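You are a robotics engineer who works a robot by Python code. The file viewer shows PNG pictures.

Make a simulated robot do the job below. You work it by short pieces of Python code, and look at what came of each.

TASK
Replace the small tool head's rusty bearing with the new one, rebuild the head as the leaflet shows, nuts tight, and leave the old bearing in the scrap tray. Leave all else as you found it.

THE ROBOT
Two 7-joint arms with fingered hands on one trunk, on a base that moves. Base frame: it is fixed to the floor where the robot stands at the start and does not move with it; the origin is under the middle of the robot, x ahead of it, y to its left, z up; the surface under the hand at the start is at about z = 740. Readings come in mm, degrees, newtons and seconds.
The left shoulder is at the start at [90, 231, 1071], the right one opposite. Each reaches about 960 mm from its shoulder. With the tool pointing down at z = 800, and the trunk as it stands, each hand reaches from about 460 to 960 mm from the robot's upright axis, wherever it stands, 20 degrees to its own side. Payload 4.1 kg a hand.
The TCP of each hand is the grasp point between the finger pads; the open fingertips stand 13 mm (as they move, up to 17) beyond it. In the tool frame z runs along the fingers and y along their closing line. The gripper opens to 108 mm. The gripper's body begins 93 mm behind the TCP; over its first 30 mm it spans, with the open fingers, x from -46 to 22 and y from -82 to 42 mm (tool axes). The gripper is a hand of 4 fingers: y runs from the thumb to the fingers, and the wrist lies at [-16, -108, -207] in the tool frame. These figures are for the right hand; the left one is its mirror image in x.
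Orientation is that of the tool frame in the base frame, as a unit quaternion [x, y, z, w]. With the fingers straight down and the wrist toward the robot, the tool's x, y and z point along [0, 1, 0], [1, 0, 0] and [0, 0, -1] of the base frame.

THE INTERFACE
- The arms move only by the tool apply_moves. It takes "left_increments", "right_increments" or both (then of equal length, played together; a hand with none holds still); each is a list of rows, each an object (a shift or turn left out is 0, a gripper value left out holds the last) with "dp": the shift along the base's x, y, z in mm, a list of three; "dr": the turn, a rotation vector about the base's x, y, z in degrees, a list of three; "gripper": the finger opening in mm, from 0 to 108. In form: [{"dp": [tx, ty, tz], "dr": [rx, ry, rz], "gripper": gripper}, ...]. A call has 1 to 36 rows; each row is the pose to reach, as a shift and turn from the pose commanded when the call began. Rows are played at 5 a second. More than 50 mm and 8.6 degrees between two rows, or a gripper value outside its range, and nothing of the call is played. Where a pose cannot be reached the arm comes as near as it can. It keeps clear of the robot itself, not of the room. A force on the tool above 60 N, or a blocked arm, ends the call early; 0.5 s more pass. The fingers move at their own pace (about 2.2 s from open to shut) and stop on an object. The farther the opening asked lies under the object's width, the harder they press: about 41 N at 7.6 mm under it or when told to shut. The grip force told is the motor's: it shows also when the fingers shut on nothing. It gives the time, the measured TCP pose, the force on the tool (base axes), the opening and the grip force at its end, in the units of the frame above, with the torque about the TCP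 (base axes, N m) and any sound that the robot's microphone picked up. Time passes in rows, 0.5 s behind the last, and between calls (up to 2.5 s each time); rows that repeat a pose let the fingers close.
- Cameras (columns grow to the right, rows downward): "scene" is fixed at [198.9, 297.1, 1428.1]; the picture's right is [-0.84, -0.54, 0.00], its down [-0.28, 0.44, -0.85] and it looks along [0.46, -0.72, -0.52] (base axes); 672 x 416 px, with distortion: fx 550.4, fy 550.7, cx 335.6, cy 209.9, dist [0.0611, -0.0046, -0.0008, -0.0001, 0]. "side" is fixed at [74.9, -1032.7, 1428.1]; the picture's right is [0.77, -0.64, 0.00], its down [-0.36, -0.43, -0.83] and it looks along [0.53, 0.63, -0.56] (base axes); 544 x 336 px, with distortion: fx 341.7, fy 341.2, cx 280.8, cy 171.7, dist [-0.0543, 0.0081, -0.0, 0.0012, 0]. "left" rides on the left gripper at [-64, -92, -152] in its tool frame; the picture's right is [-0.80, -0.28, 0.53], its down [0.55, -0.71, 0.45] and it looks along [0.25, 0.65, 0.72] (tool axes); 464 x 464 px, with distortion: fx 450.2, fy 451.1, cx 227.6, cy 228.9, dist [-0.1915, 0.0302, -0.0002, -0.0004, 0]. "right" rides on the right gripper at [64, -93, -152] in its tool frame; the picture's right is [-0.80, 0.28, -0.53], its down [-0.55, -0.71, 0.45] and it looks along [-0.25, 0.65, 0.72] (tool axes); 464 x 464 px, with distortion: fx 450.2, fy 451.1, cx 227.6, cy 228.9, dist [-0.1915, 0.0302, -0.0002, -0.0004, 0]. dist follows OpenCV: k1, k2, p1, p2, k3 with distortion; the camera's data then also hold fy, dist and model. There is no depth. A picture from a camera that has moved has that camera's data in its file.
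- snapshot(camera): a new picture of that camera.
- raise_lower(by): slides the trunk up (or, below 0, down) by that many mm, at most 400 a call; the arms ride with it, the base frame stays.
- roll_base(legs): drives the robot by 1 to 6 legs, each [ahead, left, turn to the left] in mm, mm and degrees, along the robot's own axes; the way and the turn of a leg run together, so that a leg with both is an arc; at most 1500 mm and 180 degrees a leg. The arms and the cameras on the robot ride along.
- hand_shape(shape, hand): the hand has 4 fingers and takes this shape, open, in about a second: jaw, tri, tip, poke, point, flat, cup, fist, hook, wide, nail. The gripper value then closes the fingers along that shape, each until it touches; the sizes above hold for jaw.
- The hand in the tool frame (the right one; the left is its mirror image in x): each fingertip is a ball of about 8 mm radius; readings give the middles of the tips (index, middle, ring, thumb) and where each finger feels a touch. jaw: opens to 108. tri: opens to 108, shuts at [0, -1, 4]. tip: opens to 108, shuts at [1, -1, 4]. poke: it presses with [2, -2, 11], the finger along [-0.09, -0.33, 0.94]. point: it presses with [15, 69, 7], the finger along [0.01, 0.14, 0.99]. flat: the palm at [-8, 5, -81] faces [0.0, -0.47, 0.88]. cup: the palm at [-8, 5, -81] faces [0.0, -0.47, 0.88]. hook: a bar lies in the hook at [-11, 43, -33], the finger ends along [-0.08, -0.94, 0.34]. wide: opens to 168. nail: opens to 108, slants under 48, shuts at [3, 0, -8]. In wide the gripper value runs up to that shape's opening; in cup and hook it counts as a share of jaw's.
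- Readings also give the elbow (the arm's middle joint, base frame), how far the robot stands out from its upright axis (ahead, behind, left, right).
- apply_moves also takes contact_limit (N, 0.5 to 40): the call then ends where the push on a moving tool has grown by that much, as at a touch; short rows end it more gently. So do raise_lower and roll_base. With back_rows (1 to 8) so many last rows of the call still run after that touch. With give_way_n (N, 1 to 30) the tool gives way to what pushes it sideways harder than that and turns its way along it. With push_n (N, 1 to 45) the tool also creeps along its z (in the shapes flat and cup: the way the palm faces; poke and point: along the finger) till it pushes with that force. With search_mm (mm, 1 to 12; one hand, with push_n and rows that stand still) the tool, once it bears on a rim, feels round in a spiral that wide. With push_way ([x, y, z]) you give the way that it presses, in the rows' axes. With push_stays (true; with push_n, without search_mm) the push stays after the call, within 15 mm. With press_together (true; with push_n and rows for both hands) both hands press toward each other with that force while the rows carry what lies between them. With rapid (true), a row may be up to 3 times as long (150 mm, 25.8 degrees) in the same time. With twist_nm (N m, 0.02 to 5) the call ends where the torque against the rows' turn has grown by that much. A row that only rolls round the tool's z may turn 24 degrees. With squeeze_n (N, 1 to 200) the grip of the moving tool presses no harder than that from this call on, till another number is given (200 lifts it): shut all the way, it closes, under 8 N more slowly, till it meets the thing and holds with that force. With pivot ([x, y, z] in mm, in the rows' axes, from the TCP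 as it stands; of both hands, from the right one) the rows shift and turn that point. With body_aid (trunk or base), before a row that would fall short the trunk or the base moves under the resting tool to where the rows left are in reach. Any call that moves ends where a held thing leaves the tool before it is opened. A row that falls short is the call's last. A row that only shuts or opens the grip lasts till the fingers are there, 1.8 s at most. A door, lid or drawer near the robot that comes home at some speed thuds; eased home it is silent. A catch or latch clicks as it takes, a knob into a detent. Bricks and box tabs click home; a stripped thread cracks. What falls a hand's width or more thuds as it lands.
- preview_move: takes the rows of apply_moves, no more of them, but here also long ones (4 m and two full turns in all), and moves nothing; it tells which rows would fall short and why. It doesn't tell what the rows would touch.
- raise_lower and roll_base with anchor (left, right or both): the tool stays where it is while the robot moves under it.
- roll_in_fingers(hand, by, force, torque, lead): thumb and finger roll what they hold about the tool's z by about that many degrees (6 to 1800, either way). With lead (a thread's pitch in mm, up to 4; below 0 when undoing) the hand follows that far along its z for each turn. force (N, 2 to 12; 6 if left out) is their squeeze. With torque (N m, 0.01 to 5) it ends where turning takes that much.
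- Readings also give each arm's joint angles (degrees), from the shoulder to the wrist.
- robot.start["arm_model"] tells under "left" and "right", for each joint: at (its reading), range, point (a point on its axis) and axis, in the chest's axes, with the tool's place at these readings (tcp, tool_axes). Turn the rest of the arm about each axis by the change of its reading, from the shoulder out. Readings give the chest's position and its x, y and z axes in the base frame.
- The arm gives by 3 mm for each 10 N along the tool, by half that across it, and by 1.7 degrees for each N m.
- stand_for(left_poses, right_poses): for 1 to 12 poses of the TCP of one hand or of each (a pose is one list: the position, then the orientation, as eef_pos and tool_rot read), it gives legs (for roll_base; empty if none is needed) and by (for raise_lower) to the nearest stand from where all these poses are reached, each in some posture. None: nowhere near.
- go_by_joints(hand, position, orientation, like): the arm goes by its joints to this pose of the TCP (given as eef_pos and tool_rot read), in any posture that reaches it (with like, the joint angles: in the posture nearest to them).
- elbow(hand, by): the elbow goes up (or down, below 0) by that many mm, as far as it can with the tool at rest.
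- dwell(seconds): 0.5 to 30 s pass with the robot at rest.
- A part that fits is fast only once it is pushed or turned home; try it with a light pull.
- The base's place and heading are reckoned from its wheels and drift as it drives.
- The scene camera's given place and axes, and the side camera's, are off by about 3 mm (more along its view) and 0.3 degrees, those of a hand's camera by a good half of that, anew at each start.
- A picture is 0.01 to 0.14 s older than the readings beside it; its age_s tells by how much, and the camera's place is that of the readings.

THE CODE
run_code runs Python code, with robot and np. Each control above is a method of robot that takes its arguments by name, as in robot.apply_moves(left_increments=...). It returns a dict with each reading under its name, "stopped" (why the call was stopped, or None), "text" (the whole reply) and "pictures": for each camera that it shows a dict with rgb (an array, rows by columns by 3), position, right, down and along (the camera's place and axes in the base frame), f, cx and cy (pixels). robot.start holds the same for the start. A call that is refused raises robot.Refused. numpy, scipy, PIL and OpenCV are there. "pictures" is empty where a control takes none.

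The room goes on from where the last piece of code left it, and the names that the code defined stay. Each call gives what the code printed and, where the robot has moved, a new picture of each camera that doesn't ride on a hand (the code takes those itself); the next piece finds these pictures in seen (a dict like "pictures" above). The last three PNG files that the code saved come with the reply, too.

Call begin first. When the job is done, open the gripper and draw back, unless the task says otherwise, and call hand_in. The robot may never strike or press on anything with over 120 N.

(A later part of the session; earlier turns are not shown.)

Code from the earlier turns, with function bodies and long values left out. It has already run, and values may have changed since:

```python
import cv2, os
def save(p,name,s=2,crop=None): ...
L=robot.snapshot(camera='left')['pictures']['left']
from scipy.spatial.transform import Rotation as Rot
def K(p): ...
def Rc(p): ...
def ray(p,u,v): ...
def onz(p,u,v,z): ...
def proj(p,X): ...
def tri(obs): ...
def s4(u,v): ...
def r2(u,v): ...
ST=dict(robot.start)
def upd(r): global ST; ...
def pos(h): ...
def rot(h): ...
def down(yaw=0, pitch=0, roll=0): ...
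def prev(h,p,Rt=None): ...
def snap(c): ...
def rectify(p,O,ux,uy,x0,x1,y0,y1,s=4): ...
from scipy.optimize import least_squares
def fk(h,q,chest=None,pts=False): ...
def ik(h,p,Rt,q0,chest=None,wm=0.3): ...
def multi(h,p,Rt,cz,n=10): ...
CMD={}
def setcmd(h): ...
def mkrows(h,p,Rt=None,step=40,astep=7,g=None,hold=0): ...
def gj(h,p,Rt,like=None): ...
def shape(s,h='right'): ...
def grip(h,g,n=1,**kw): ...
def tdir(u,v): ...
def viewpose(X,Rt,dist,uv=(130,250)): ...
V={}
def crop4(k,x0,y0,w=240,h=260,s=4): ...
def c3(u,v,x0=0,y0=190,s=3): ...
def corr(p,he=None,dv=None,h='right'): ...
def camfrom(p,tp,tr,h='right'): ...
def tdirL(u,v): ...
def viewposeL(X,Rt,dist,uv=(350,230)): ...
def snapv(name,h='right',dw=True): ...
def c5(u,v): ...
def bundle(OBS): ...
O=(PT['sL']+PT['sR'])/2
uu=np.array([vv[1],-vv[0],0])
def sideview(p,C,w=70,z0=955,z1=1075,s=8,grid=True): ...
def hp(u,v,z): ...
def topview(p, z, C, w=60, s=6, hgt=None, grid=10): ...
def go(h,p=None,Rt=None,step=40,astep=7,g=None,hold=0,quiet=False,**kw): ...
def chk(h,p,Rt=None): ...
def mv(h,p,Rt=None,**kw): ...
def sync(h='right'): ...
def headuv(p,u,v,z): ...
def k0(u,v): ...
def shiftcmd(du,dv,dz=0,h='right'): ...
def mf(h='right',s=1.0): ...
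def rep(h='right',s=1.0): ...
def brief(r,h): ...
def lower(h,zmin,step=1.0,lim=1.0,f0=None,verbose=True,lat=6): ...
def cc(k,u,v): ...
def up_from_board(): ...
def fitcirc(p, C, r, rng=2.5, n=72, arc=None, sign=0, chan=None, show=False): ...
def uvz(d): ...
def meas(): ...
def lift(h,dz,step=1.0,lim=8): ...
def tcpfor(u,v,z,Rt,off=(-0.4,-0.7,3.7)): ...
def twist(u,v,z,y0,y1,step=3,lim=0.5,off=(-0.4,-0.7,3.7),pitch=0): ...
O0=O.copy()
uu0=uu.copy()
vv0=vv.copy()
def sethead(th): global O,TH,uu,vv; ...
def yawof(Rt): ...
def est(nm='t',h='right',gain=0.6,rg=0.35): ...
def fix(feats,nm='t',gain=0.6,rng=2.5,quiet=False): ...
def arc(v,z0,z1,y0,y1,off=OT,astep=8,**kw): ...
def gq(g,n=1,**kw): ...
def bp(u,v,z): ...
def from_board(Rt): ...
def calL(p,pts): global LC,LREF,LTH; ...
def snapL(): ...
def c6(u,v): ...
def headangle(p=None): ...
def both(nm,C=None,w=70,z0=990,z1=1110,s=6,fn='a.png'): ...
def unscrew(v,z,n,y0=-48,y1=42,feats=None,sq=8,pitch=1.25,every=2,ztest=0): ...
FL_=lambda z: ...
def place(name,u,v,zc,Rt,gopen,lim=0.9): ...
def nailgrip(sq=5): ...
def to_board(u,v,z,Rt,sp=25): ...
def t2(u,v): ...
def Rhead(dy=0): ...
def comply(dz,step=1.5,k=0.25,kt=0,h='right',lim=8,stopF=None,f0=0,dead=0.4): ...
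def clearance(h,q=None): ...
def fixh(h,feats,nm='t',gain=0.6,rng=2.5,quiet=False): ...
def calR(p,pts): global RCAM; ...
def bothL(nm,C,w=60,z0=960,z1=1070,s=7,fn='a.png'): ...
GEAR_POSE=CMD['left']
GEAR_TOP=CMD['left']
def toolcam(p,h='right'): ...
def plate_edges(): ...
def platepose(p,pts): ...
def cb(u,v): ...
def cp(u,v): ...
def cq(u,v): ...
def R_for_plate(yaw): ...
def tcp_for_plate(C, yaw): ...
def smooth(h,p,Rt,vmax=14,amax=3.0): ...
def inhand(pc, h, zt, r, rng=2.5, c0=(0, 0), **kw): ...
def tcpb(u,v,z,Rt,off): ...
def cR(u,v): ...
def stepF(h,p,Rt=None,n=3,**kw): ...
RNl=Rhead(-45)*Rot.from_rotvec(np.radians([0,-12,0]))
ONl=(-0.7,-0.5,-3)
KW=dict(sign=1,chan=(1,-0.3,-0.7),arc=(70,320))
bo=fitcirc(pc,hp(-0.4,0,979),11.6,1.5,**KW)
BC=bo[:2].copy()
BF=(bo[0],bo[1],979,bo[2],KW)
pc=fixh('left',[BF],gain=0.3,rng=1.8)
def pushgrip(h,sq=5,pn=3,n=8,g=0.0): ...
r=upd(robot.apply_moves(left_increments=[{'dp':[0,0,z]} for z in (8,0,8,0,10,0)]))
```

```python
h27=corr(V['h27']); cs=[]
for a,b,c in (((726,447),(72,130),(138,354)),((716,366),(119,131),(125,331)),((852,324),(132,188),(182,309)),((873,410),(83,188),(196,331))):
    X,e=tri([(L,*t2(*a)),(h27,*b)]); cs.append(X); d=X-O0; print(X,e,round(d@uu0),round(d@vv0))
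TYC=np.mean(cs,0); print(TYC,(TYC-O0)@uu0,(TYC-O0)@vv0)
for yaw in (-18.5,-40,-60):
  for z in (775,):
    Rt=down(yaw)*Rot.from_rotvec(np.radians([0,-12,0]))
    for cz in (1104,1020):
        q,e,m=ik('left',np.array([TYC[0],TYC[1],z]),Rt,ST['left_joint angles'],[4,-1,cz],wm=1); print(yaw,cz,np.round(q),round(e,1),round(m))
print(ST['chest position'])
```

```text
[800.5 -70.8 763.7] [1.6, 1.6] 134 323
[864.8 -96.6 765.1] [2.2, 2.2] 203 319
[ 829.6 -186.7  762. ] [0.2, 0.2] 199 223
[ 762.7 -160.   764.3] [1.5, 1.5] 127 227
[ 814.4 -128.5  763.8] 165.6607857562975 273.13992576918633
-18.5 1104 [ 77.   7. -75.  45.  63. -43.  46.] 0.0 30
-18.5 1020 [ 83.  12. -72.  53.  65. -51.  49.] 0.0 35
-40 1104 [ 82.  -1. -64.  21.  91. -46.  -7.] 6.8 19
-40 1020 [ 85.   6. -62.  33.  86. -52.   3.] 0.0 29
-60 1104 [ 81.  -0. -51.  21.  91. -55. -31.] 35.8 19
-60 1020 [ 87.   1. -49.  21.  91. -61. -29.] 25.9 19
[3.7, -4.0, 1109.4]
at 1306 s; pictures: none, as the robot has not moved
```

```python
comply(48,4,0.6,0,h='left',lim=3,dead=0.45); rep('left')
bothL('b6',O,w=50,z0=1000,z1=1110,s=8); BEAR_TOP=CMD['left']; print(uvz(CMD['left'][0]-tcpfor(*BC,980,RNl,ONl)))
go('left',CMD['left'][0]+[0,0,15],step=5,quiet=True)
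RTy=down(-20,-8)*Rot.from_rotvec(np.radians([0,-8,0]))
print(chk('left',bp(166,273,790),RTy))
smooth('left',bp(70,170,1060),down(-45)*Rot.from_rotvec(np.radians([0,-12,0])),vmax=18); 
smooth('left',bp(163,273,830),RTy,vmax=18); rep('left')
pc,e=est('tray0','left',gain=1); save(topview(pc,764,bp(166,273,0),70,6,55),'b.png',1)
```

```text
1016.8:[-0.0, 0.2, -0.1] 1020.8:[-0.3, 0.2, -0.3] 1024.8:[0.2, 0.4, -0.1] 1028.8:[0.4, -0.1, -0.1] 1032.8:[-0.3, -0.2, -0.8] 1036.8:[0.3, 0.1, -0.6] 1040.8:[-0.1, -0.1, -0.4] 1044.8:[0.1, 0.4, 0.1] 1048.8:[0.1, 0.0, -0.1] 1052.8:[0.0, 0.2, -0.2] 1056.8:[0.0, -0.1, -0.5] 1060.8:[0.1, 0.4, -0.3]
meanF uvz [-0.03, 0.04, -0.44] w 18.7 gf 3.1 touch [[1.0, 13.7, -0.5], None, None, [0.0, -13.8, -1.0]]
[-0.9  1.5 83.9]
left hand would fall short: row 10 (row 10: the arm is stretched; short by 17.0 mm and 2.0 degrees; the last pose is in reach with the trunk moved by -50.0 mm; with body_aid the robot looks for a place from which the rows are in reach)
left fingertips at the last pose, as now bent (base frame): [[832.0, -137.0, 794.0], [825.0, -114.0, 844.0], [830.0, -97.0, 851.0], [800.0, -124.0, 801.0]]
False
meanF uvz [-0.06, 0.03, 0.1] w 18.7 gf 2.4 touch [[-0.8, 14.3, 0.0], None, None, [-0.3, -12.8, -1.4]]
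at 1333 s; pictures: scene, side, a.png, b.png
```

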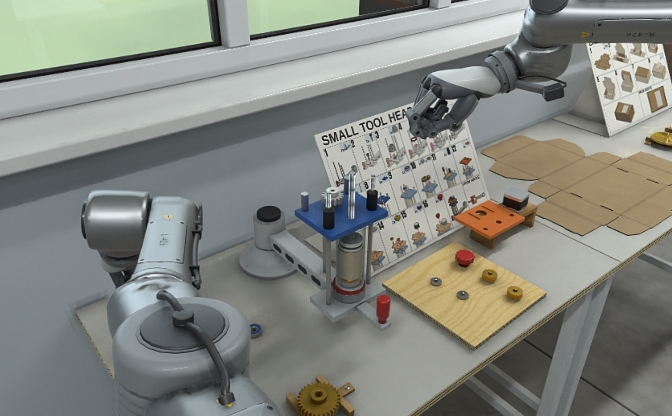

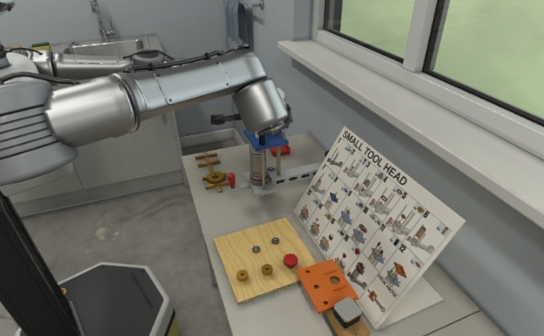

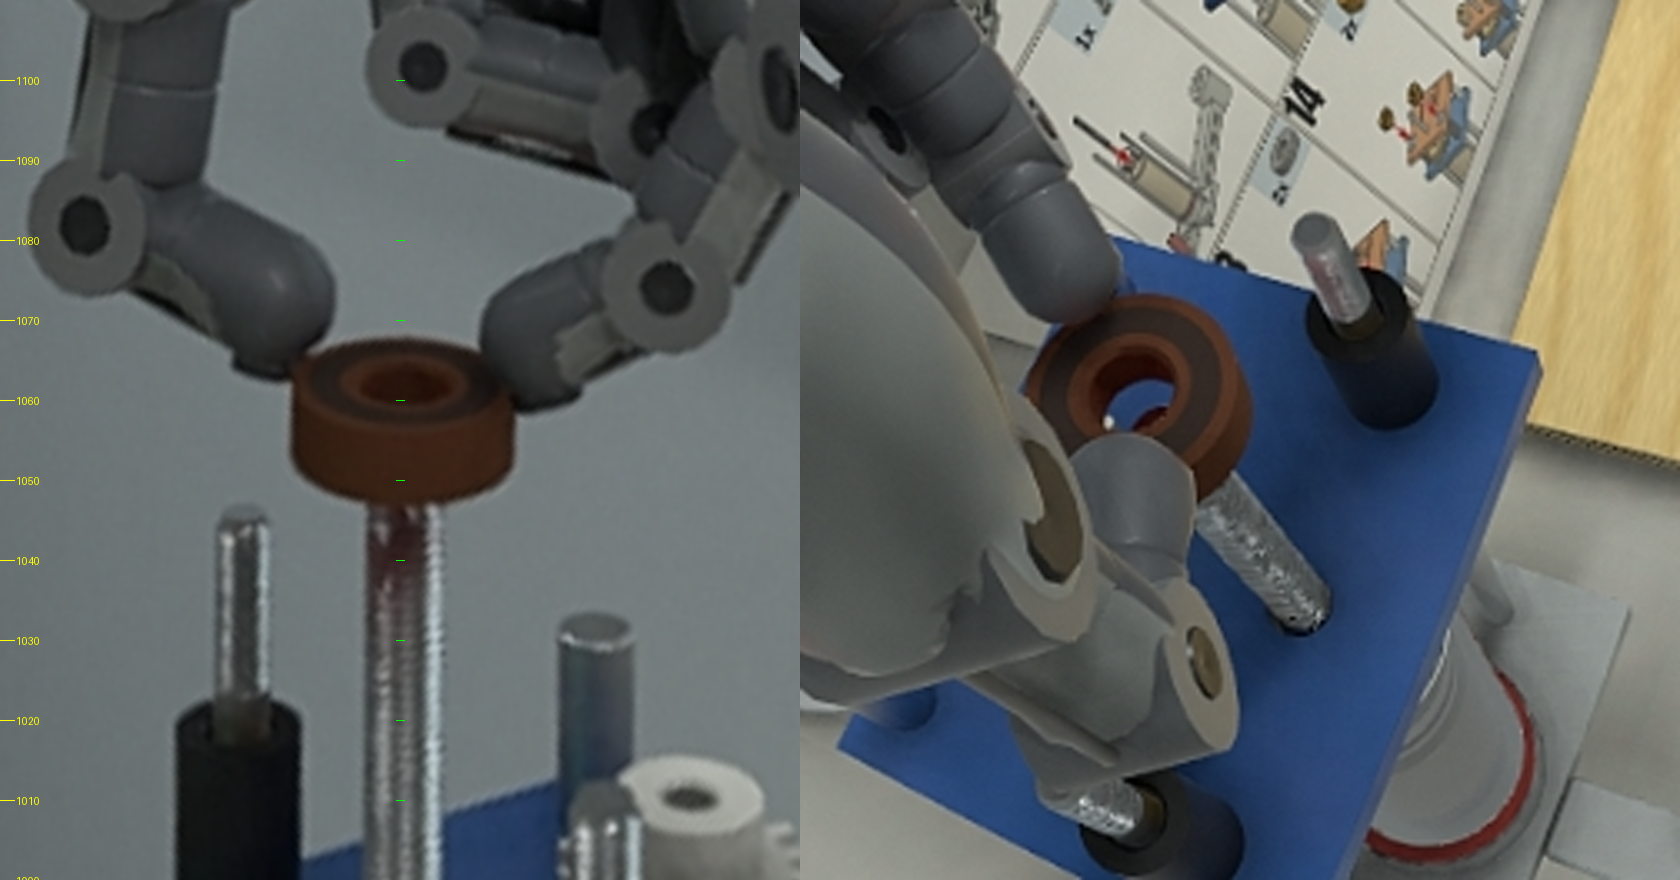

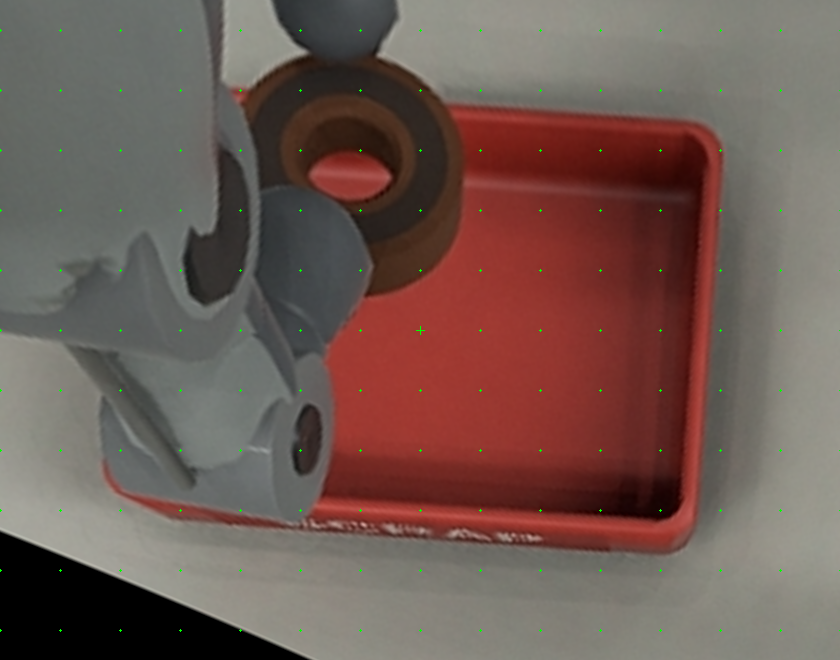

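```python
RTy=down(-20,0)*Rot.from_rotvec(np.radians([0,-8,0]))
smooth('left',bp(167,272,785),RTy,vmax=10); pc,e=est('t','left',gain=0.6); print(e,ST['left_joint angles'])
print(chk('left',bp(167,272,758),RTy))
go('left',bp(167,272,772),RTy,step=4,quiet=True,contact_limit=1.5)
lower('left',758,1.5,0.8,lat=1.5,f0=-0.25); rep('left'); snapv('t0','left')
```

```text
[-0.8 -0.   1. ] [85.3, 9.1, -93.8, 48.5, 74.3, -37.6, 52.5]
True
f0 -0.25 770.5:(-0.0,0.2,-0.2) 769.0:(0.2,0.2,-0.3) 767.5:(-0.0,-0.1,-0.5) 766.0:(0.1,-0.1,-0.3) 764.5:(0.0,0.1,-0.1) 763.0:(-0.2,-0.0,-0.4) 761.5:(-0.0,0.2,-0.1) 760.0:(0.3,0.1,0.2) 758.5:(0.8,0.8,2.6)
meanF uvz [1.22, 0.59, 3.17] w 17.6 gf 5.3 touch [[0.8, 13.9, -0.2], None, None, [1.6, -18.7, -2.4]]
at 1348 s; pictures: scene, side
```

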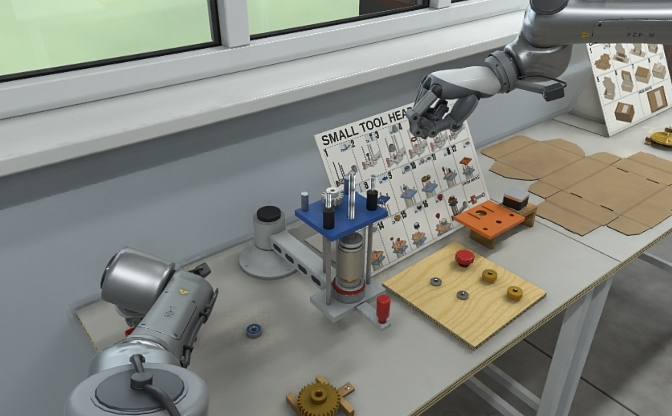

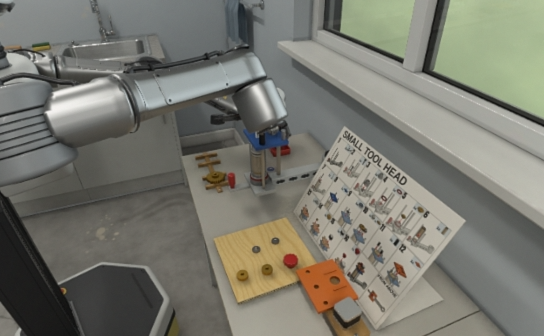

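```python
import inspect
p=snap('left'); save(p,'a.png')
```

```text
at 1348 s; pictures: a.png
```

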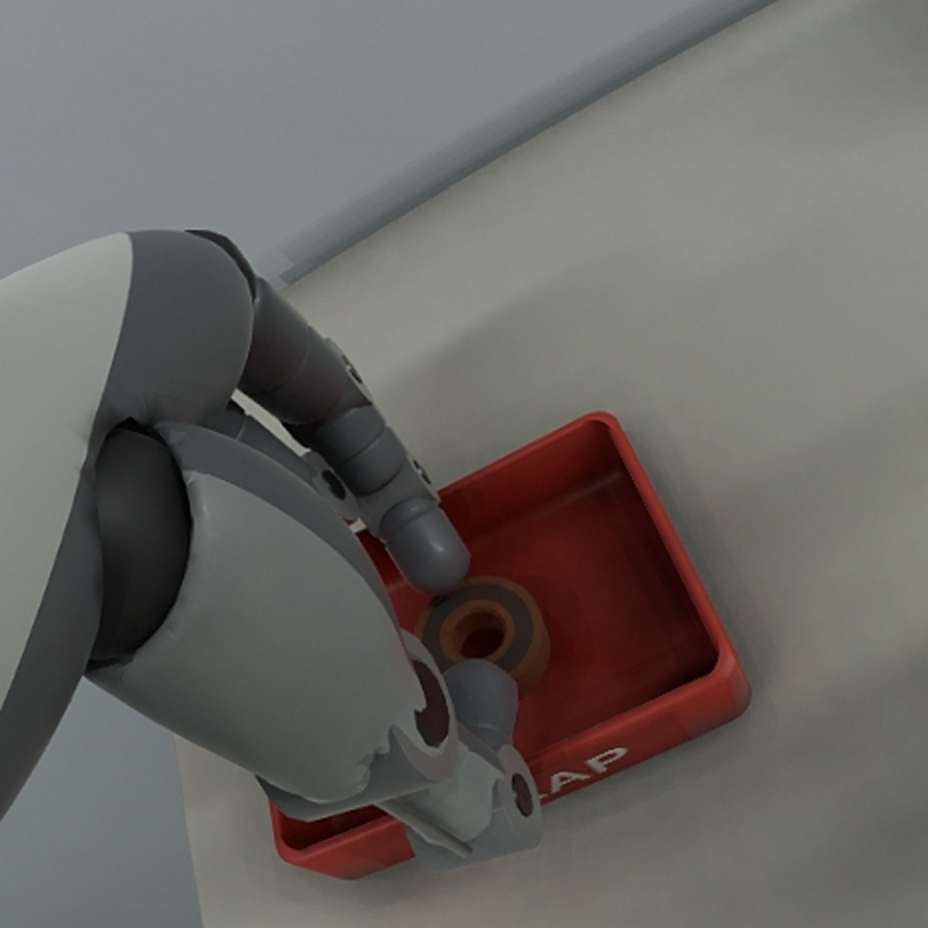

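```python
rep('left'); print(ST['left_fingertips'])
P=CMD['left'][0].copy(); P[2]+=1.5
print(stepF('left',P,n=2))
w=ST['left_gripper_width']; print(w)
grip('left',max(w+5,27),2); rep('left')
p=snap('left'); save(p,'a.png')
```

```text
meanF uvz [0.9, 1.05, 3.12] w 17.6 gf 4.8 touch [[0.7, 14.3, -0.5], None, None, [0.9, -19.4, -2.2]]
[[-2.3, 18.1, -7.6], [10.1, -3.5, -61.6], [27.0, -4.8, -69.6], [-0.6, -17.5, -8.1]]
[0.2 0.4 1.2]
18.5
grip->27: w=27.9 gf=0.1 F=[0.8, -0.3, 2.2] tips=[[-1.0, 21.2, -6.8], [9.9, -4.5, -58.8], [27.7, -7.2, -66.0], [-0.5, -22.9, -8.8]] {'left_touch': [[0.2, 31.6, -3.7], None, None, [2.1, -32.6, -3.6]]}
meanF uvz [0.38, 0.17, 2.01] w 26.6 gf 0.0 touch [None, None, None, [1.9, -33.1, -3.8]]
at 1353 s; pictures: scene, side, a.png
```

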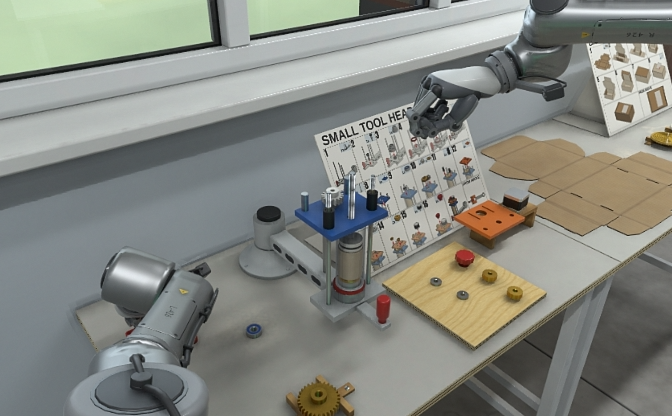

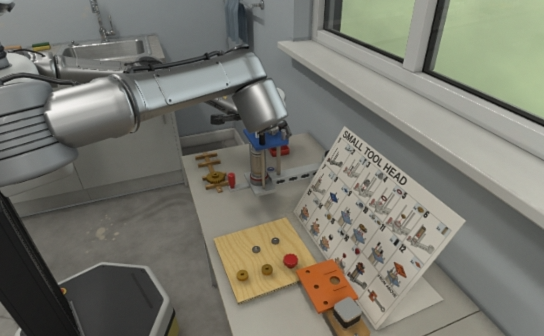

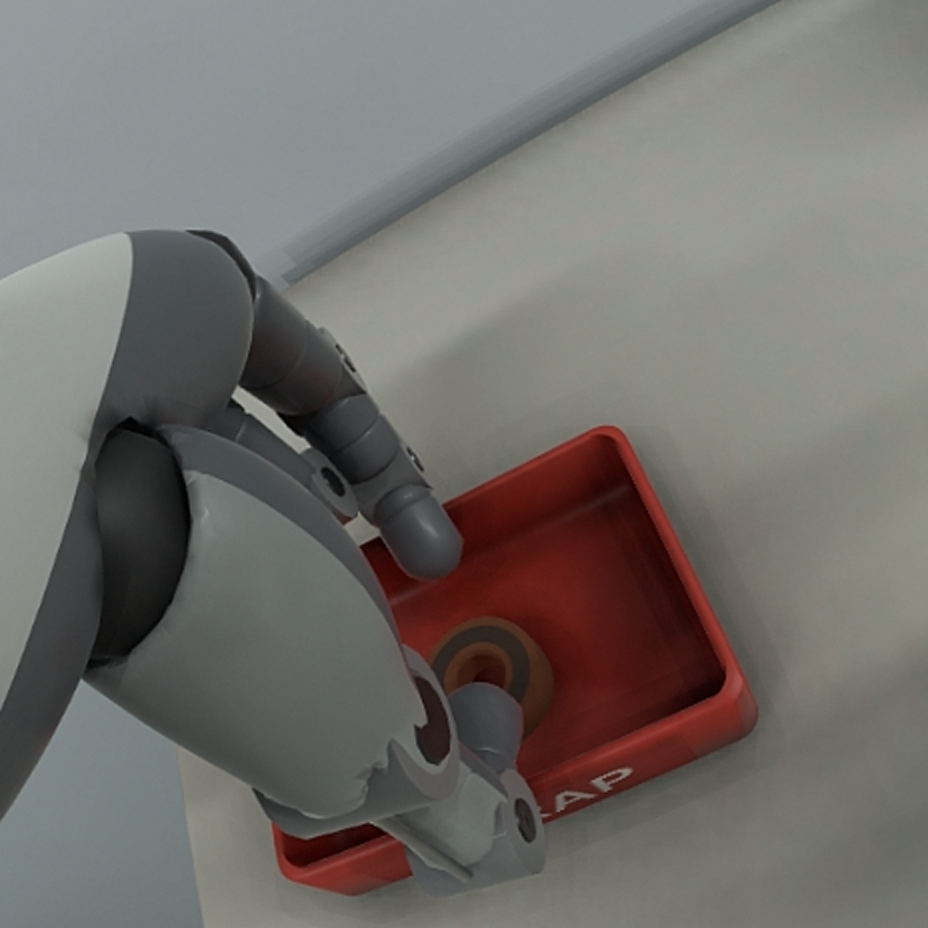

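```python
lift('left',6,2.0)
P=CMD['left'][0].copy(); P[2]=800
go('left',P,step=8,quiet=True)
P[2]=840
go('left',P,step=12,hold=1)
pc,e=est('tray1','left',gain=1); print(e)
save(np.hstack([cv2.resize(pc['rgb'],(720,720)),topview(pc,752,bp(168,273,752),60,6)]),'a.png',1)
print(O,O0,uu,uu0)
d=np.array([702,-228,749.])-O0; print('newbearing uv',d@uu0,d@vv0)
```

```text
762.0:(-0.1,-0.1,-0.1) 764.0:(0.1,0.1,0.1) 766.0:(0.1,0.3,-0.0)
t=1358.9 stop=None pos=[ 813.2 -129.2  838.9] F=[-1.   0.5  0.6] T=[0.02, -0.01, 0.02] w=27.5 gf=0.1 | 
   err [-2.1  0.8 -1.1] [0.  0.2 0.1] q [ 89  13 -92  55  75 -42  54]
[-2.7  0.8  0.6]
[ 570.3 -335.5 1029.7] [ 570.5 -334.8 1029.7] [ 0.9 -0.3  0. ] [ 0.9 -0.3  0. ]
newbearing uv 90.71481258801172 143.07973883795393
at 1359 s; pictures: scene, side, a.png
```

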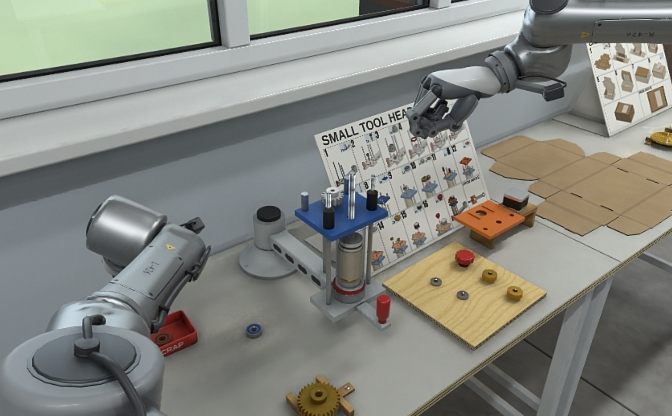

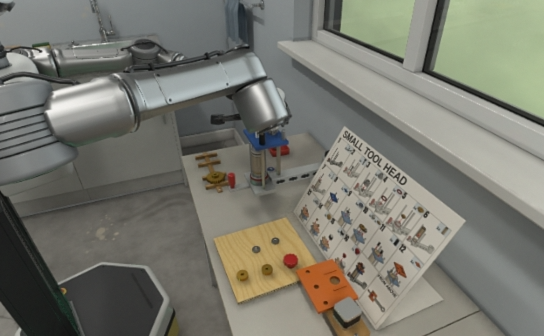

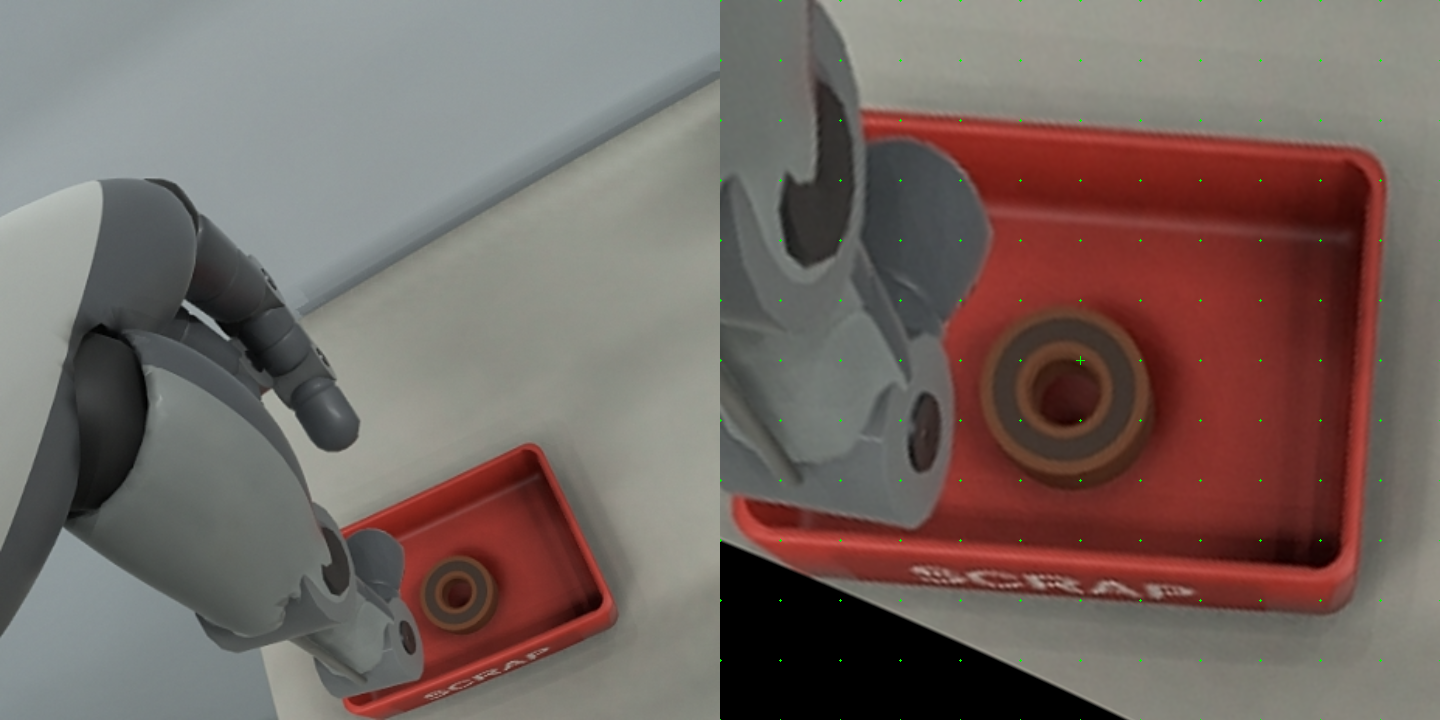

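```python
print(yawof(RNl), RNl.apply([0,0,1]), ONl, BEAR_TOP, GEAR_POSE, GEAR_TOP)
Pn=tcpb(90.7,143,805,RNl,ONl)
print(chk('left',Pn,RNl))
smooth('left',Pn,RNl)
grip('left',38,1)
pc,e=est('nb0','left',gain=1); print(e, ST['left_joint angles'])
save(np.hstack([cv2.resize(pc['rgb'],(720,720)),topview(pc,749,bp(90.7,143,749),40,9)]),'a.png',1)
```

```text
-63.35555598083665 [-0.2 -0.1 -1. ] (-0.7, -0.5, -3) (array([ 570.2, -334.2, 1060.8]), Rotation.from_matrix(array([[ 0.9,  0.4, -0.2],
                            [ 0.4, -0.9, -0.1],
                            [-0.2,  0. , -1. ]]))) (array([ 569.1, -334.9,  988.9]), Rotation.from_matrix(array([[ 0.9,  0.4,  0. ],
                            [ 0.4, -0.9,  0. ],
                            [ 0. ,  0. , -1. ]]))) (array([ 569.4, -335.7, 1064.9]), Rotation.from_matrix(array([[ 0.9,  0.4,  0. ],
                            [ 0.4, -0.9,  0. ],
                            [ 0. ,  0. , -1. ]])))
True
grip->38: w=36.9 gf=0.0 F=[-0.3, 0.7, -0.4] tips=[[-0.7, 26.4, -6.5], [10.0, -4.2, -51.7], [27.5, -8.0, -59.8], [0.6, -27.3, -9.1]] {}
[1.1 1.2 0.3] [84.3, 3.8, -75.4, 47.2, 100.6, -47.0, -7.8]
at 1365 s; pictures: scene, side, a.png
```

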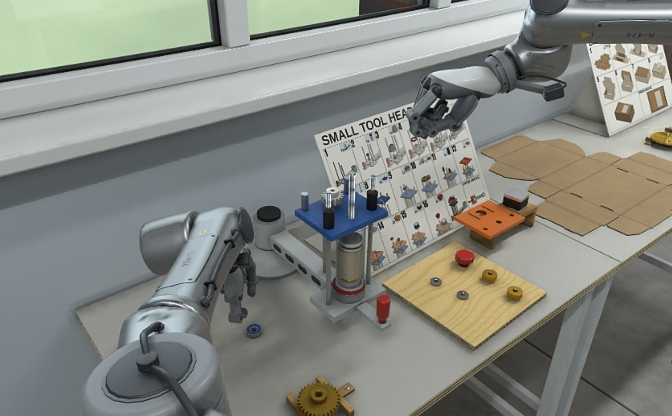

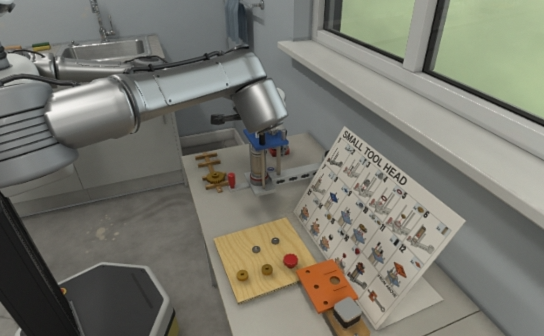

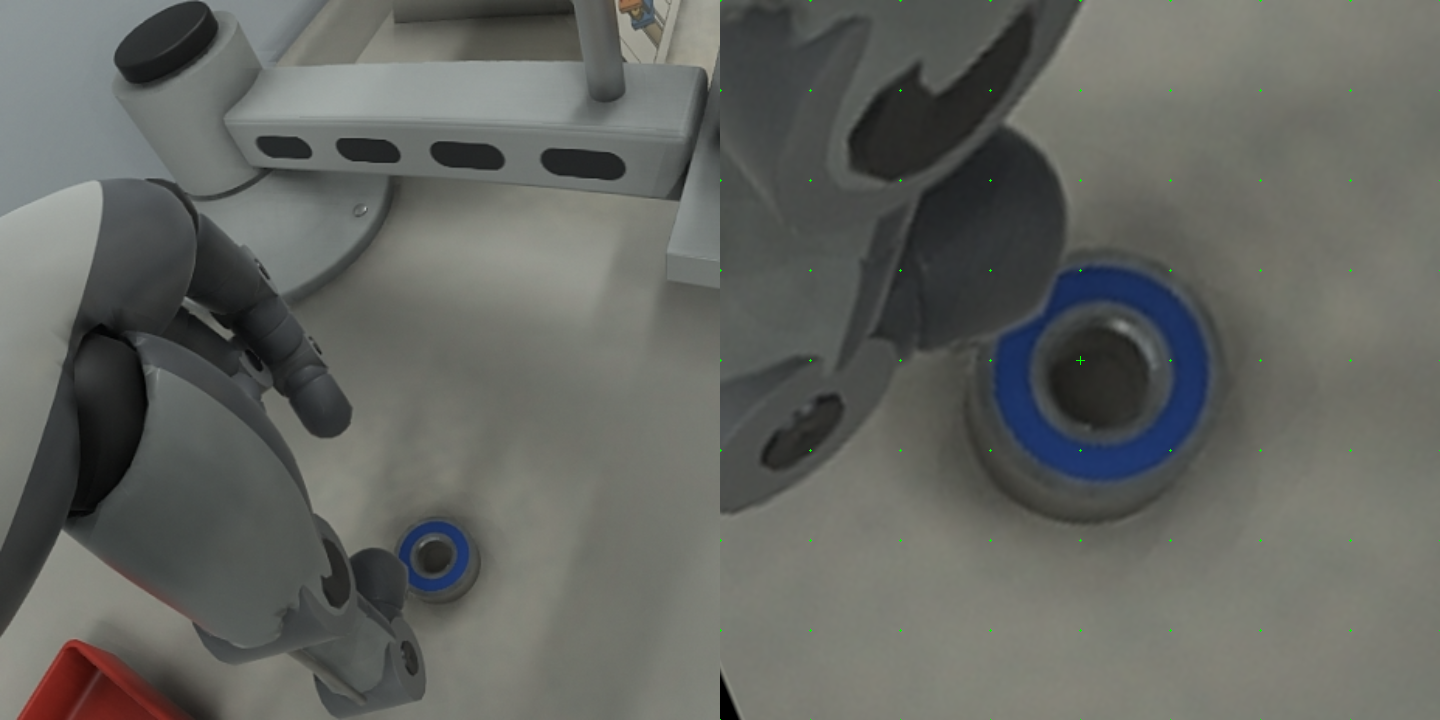

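```python
BL=dict(sign=-1,chan=(-1,0,1))
def sealfit(pc,C,r=12.0):
    a=fitcirc(pc,C,r,3.5,**BL); a=fitcirc(pc,hp(a[0],a[1],C[2]),a[2],1.0,**BL); return a
a=sealfit(pc,bp(89,141,749)); print(np.round(a,2).tolist())
NB=a.copy()
smooth('left',tcpfor(NB[0],NB[1],768,RNl,ONl),RNl,vmax=8)
pc,e=est('nb1','left',gain=0.6); print(e)
for z in (747,749,751): print(z,np.round(sealfit(pc,hp(NB[0],NB[1],z)),2).tolist(), np.round(sealfit(corr(V['nb0'],h='left'),hp(NB[0],NB[1],z)),2).tolist())
save(np.hstack([cv2.resize(pc['rgb'],(720,720)),topview(pc,749,hp(NB[0],NB[1],749),40,9)]),'a.png',1)
```

```text
[89.68, 141.13, 11.89, 0.89]
[-1.  -0.  -0.7]
747 [90.41, 140.99, 12.07, 0.86] [90.47, 140.7, 12.02, 0.89]
749 [89.43, 141.47, 11.94, 0.86] [89.68, 141.13, 11.89, 0.89]
751 [88.45, 141.94, 11.8, 0.86] [88.89, 141.57, 11.79, 0.89]
at 1368 s; pictures: scene, side, a.png
```

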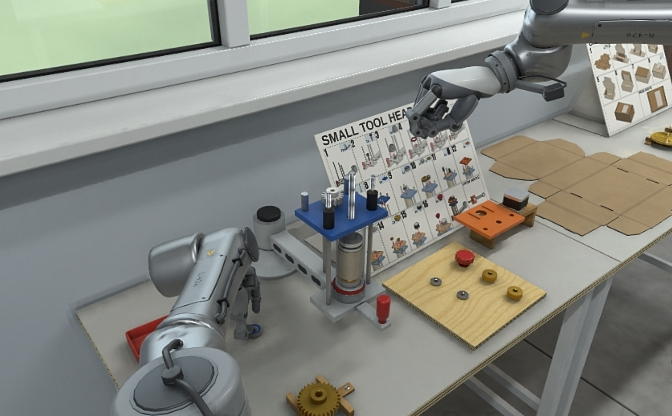

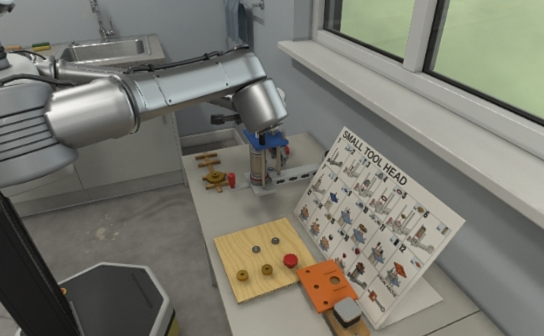

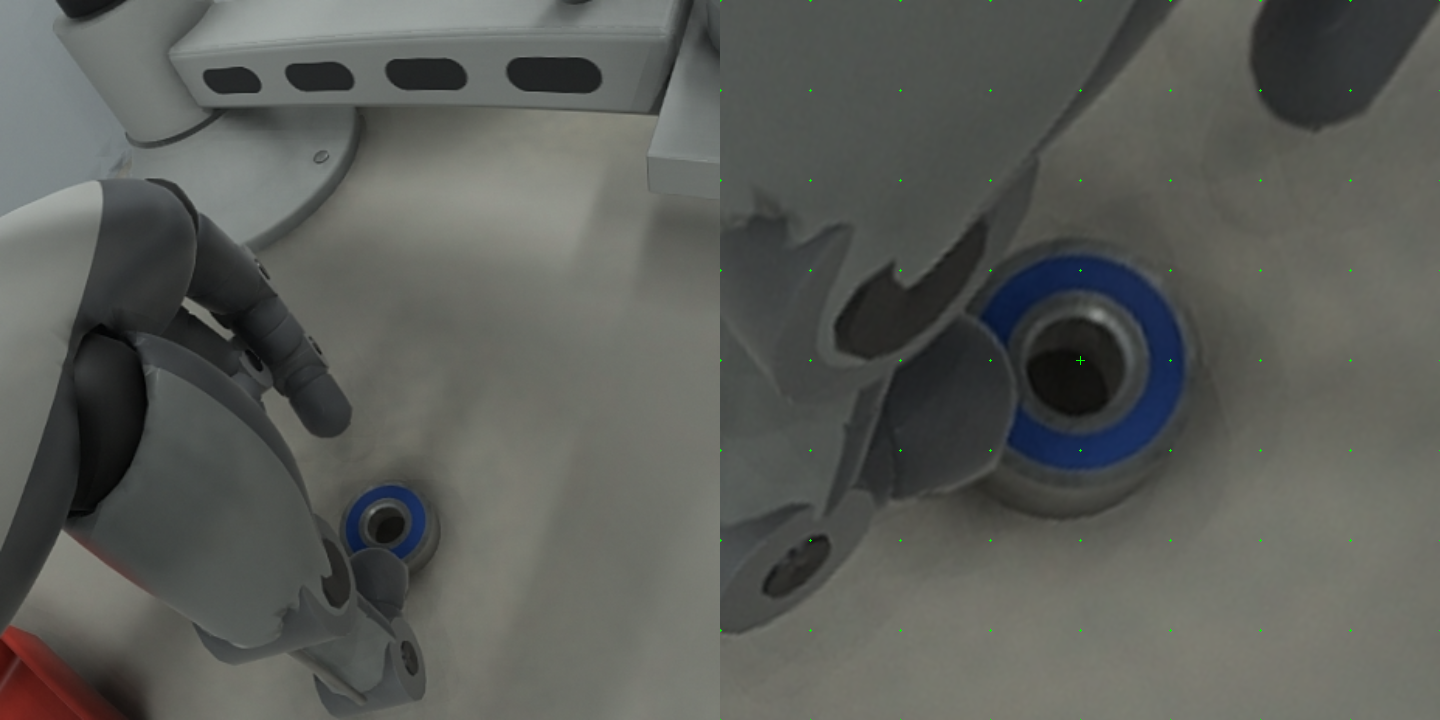

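```python
NB=np.array([89.7,141.3])
go('left',tcpfor(NB[0],NB[1],755,RNl,ONl),RNl,step=5,quiet=True,contact_limit=2)
pc,e=est('nb2','left',gain=0.4); a=sealfit(pc,hp(NB[0],NB[1],748.5)); print(e,np.round(a,2).tolist())
if a[3]>0.6: shiftcmd(-(a[0]-NB[0])*0.8,-(a[1]-NB[1])*0.8,0,'left')
go('left',tcpfor(NB[0],NB[1],750,RNl,ONl),RNl,step=3,quiet=True,contact_limit=2)
ok=lower('left',736,1.0,1.0); print(ok,pos('left'),ST['left_touch'])
pc=snapv('nb3','left'); pc=corr(pc,h='left'); print(np.round(sealfit(pc,hp(NB[0],NB[1],748.5)),2).tolist())
save(np.hstack([cv2.resize(pc['rgb'][200:464,140:404],(720,720)),topview(pc,748.5,hp(NB[0],NB[1],749),40,9)]),'a.png',1)
```

```text
[ 0.7 -1.3 -0.8] [89.09, 141.4, 11.91, 0.93]
f0 -0.03 745.9:(-0.1,0.1,-0.1) 744.9:(-0.6,-0.4,0.4) 743.9:(0.1,0.2,0.1) 742.9:(-0.5,0.1,0.0) 741.9:(0.2,-0.1,0.2) 740.9:(-1.0,-0.4,1.8)
True [ 701.8 -230.7  741.4] [[3.9, 22.7, 0.1], None, None, [5.4, -21.9, -1.8]]
[89.29, 141.14, 11.86, 1.0]
at 1378 s; pictures: scene, side, a.png
```

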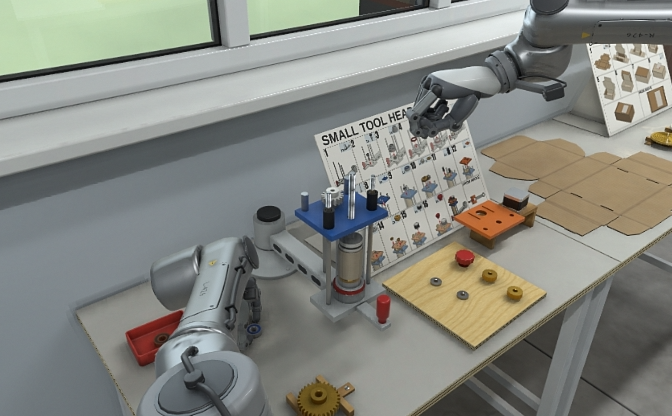

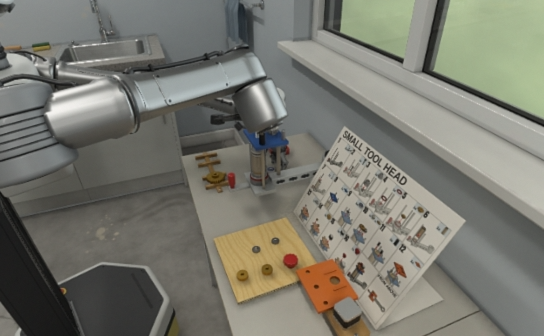

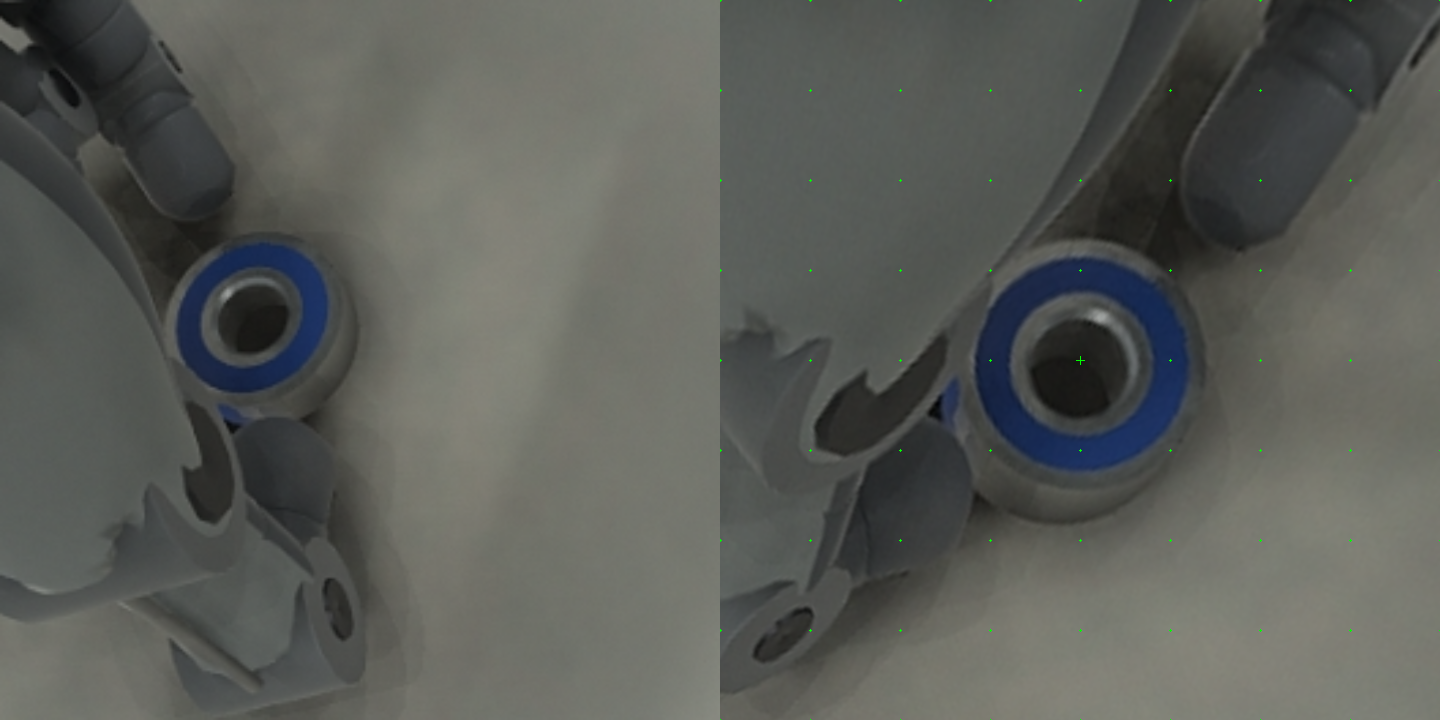

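```python
pushgrip('left',5,3,g=12)
print(ST['left_touch'])
pc=corr(snapv('nb4','left'),h='left'); print(np.round(sealfit(pc,hp(NB[0],NB[1],748.5)),2).tolist())
lift('left',8,2.0); rep('left'); print(ST['left_fingertips'])
pc=corr(snapv('nb5','left'),h='left')
save(np.hstack([cv2.resize(V[k]['rgb'][200:464,140:404],(720,720),interpolation=cv2.INTER_CUBIC) for k in('nb4','nb5')]),'a.png',1)
```

```text
t=1380.3 stop=None pos=[ 700.8 -229.3  740.6] F=[0.4 0.8 3.5] T=[-0.04, -0.02, -0.02] w=24.2 gf=5.7 | 
[[-1.5, 20.0, -8.8], [8.7, -3.6, -61.1], [27.8, -5.7, -69.0], [-0.3, -19.2, -8.5]]
meanF uvz [0.58, -0.17, 2.83] w 24.2 gf 5.1 touch [[-1.0, 14.4, -5.1], None, None, [-2.0, -12.2, -7.8]]
[[-1.0, 14.4, -5.1], None, None, [-2.0, -12.2, -7.8]]
[90.13, 138.36, 11.8, 0.86]
742.1:(-0.2,-0.2,0.4) 744.1:(-0.2,0.4,-0.3) 746.1:(-0.2,-0.6,-0.2) 748.1:(-0.0,-0.1,-0.4)
meanF uvz [-0.27, 0.09, 0.01] w 24.5 gf 3.3 touch [[-3.5, 14.1, -7.9], None, None, [-1.7, -13.2, -9.3]]
[[-1.5, 20.0, -8.8], [9.2, -3.5, -57.3], [26.7, -7.1, -65.6], [-0.4, -20.0, -8.8]]
at 1389 s; pictures: scene, side, a.png
```

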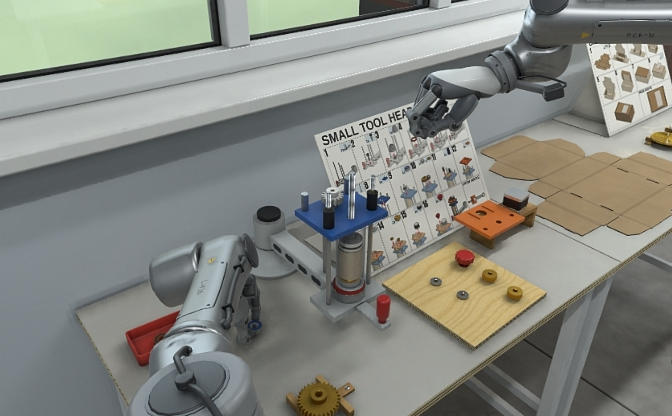

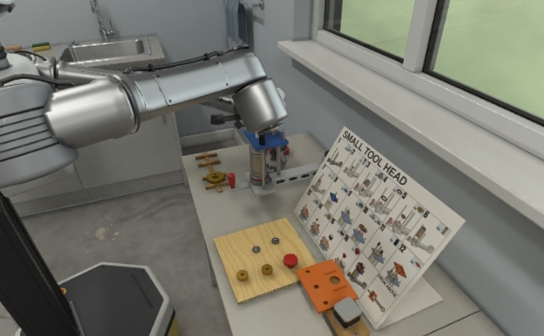

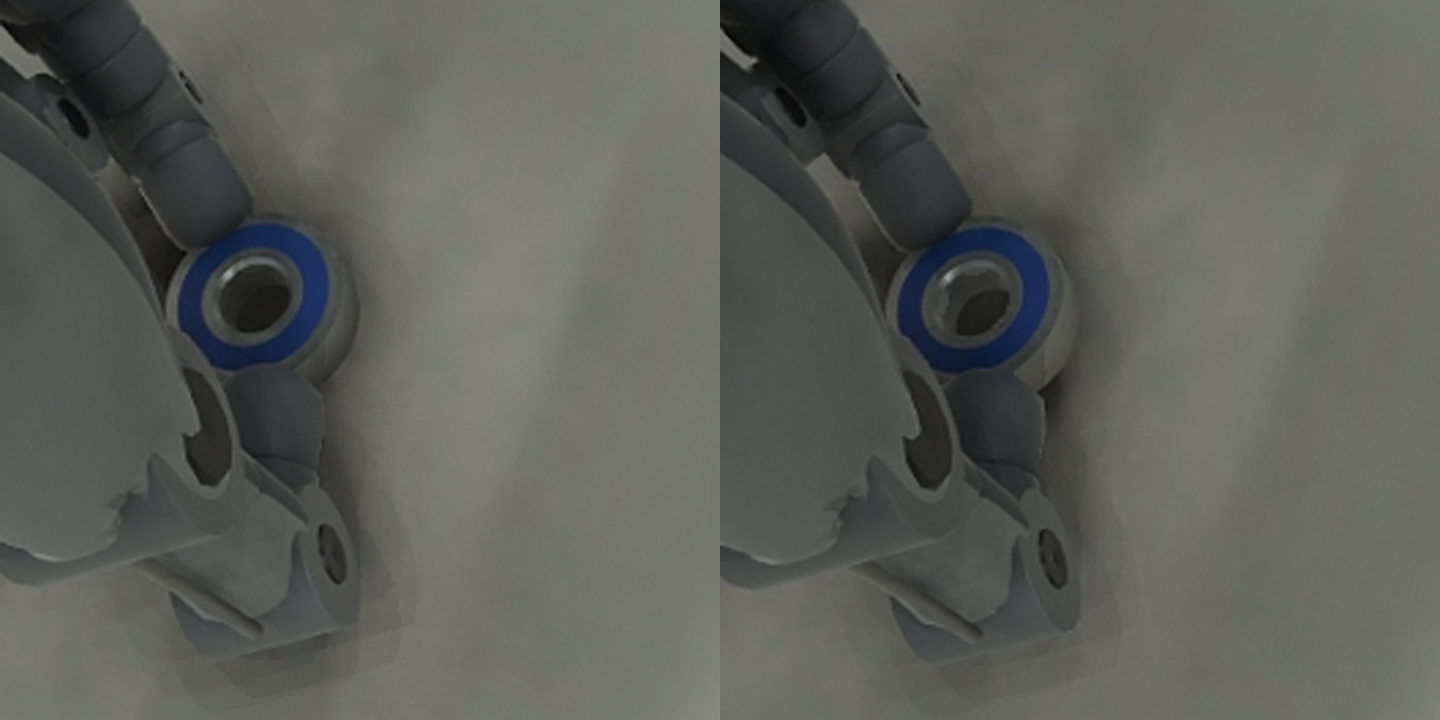

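```python
from scipy.ndimage import map_coordinates
def ringpose(pc,C0,rings,n0=None,it=3,rng=4,fixn=False):
    # rings: list of (r, dz, sign, chan); fits centre + normal of concentric circles; returns centre, normal, quality
    im=cv2.GaussianBlur(pc['rgb'].astype('f4'),(0,0),0.6)
    x=np.r_[np.array(C0,float),0,0] if n0 is None else np.r_[np.array(C0,float),n0]
    def pts(x,r,dz,th):
        Rq=Rot.from_rotvec([x[3],x[4],0]); return x[:3]+Rq.apply(np.c_[r*np.cos(th),r*np.sin(th),np.full_like(th,dz)])
    th=np.linspace(0,2*np.pi,90,endpoint=False)
    for k in range(it):
        obs=[]
        for r,dz,sg,ch in rings:
            a=proj(pc,pts(x,r,dz,th)); b=proj(pc,pts(x,r+0.3,dz,th)); t=np.roll(a,-1,0)-np.roll(a,1,0); n=np.c_[t[:,1],-t[:,0]]; n/=np.linalg.norm(n,axis=1)[:,None]; n*=np.sign(np.sum(n*(b-a),1))[:,None]
            s=np.arange(-rng/(k+1),rng/(k+1)+.01,0.1); P=a[:,None]+s[None,:,None]*n[:,None]
            pr=sum(c*map_coordinates(im[...,j],[P[...,1],P[...,0]],order=3,prefilter=False) for j,c in enumerate(ch))
            g=sg*np.gradient(pr,axis=1); i=g.argmax(1); w=g.max(1); ok=(w>0.5*np.percentile(w,70))&(i>0)&(i<len(s)-1)
            obs.append((a+s[i][:,None]*n,n,ok))
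        def f(x):
            o=[np.sum((proj(pc,pts(x,r,dz,th))-q)*n,1)[ok] for (r,dz,_,_),(q,n,ok) in zip(rings,obs)]
            return np.concatenate(o+([np.array(x[3:])*1e3] if fixn else []))
        sol=least_squares(f,x,loss='cauchy',f_scale=0.3,x_scale=[1,1,1,.03,.03]); x=sol.x
    return x[:3],Rot.from_rotvec([x[3],x[4],0]).apply([0,0,1]),(len(sol.fun),round(float(np.median(np.abs(sol.fun))),2))
pc=corr(V['nb3'],h='left')
print('inner',np.round(fitcirc(pc,hp(89.3,141.1,748.5),7.8,1.5,sign=1,chan=(-1,0,1)),2).tolist())
ri=fitcirc(pc,hp(89.3,141.1,748.5),7.8,1.5,sign=1,chan=(-1,0,1))[2]
SEAL=[(11.86,0,-1,(-1,0,1)),(ri,0,1,(-1,0,1))]
def bearin(nm):
    pc=corr(V[nm],h='left'); c,n,q=ringpose(pc,pc['tp']+pc['tr'].apply([-2,0,-8.5]),SEAL,rng=6,it=4)
    Ri=pc['tr'].inv(); Ry=down(yawof(pc['tr'])).inv()
    print(nm,'top centre tool',np.round(Ri.apply(c-pc['tp']),2).tolist(),'tilt toward (x,y) deg',np.round(np.degrees(Ry.apply(n)[:2]),1).tolist(),q,'z',round(c[2],1)); return c,n
for k in('nb3','nb4','nb5'): bearin(k)
mf('left',4); snapv('nb6','left'); bearin('nb6'); rep('left')
```

```text
inner [89.29, 141.17, 7.94, 1.0]
nb3 top centre tool [-1.92, -0.54, -7.08] tilt toward (x,y) deg [-0.2, -0.3] (180, 0.01) z 748.2
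nb4 top centre tool [-3.48, 1.84, -7.88] tilt toward (x,y) deg [-0.1, 0.5] (169, 0.1) z 748.5
nb5 top centre tool [-3.18, 1.63, -7.57] tilt toward (x,y) deg [-1.2, 1.1] (172, 0.1) z 756.2
nb6 top centre tool [-3.19, 1.67, -7.19] tilt toward (x,y) deg [-1.5, 0.3] (171, 0.09) z 755.8
meanF uvz [0.1, -0.06, -0.19] w 23.2 gf 2.8 touch [[-3.2, 13.8, -7.0], None, None, [-2.3, -14.2, -8.5]]
at 1394 s; pictures: scene, side
```

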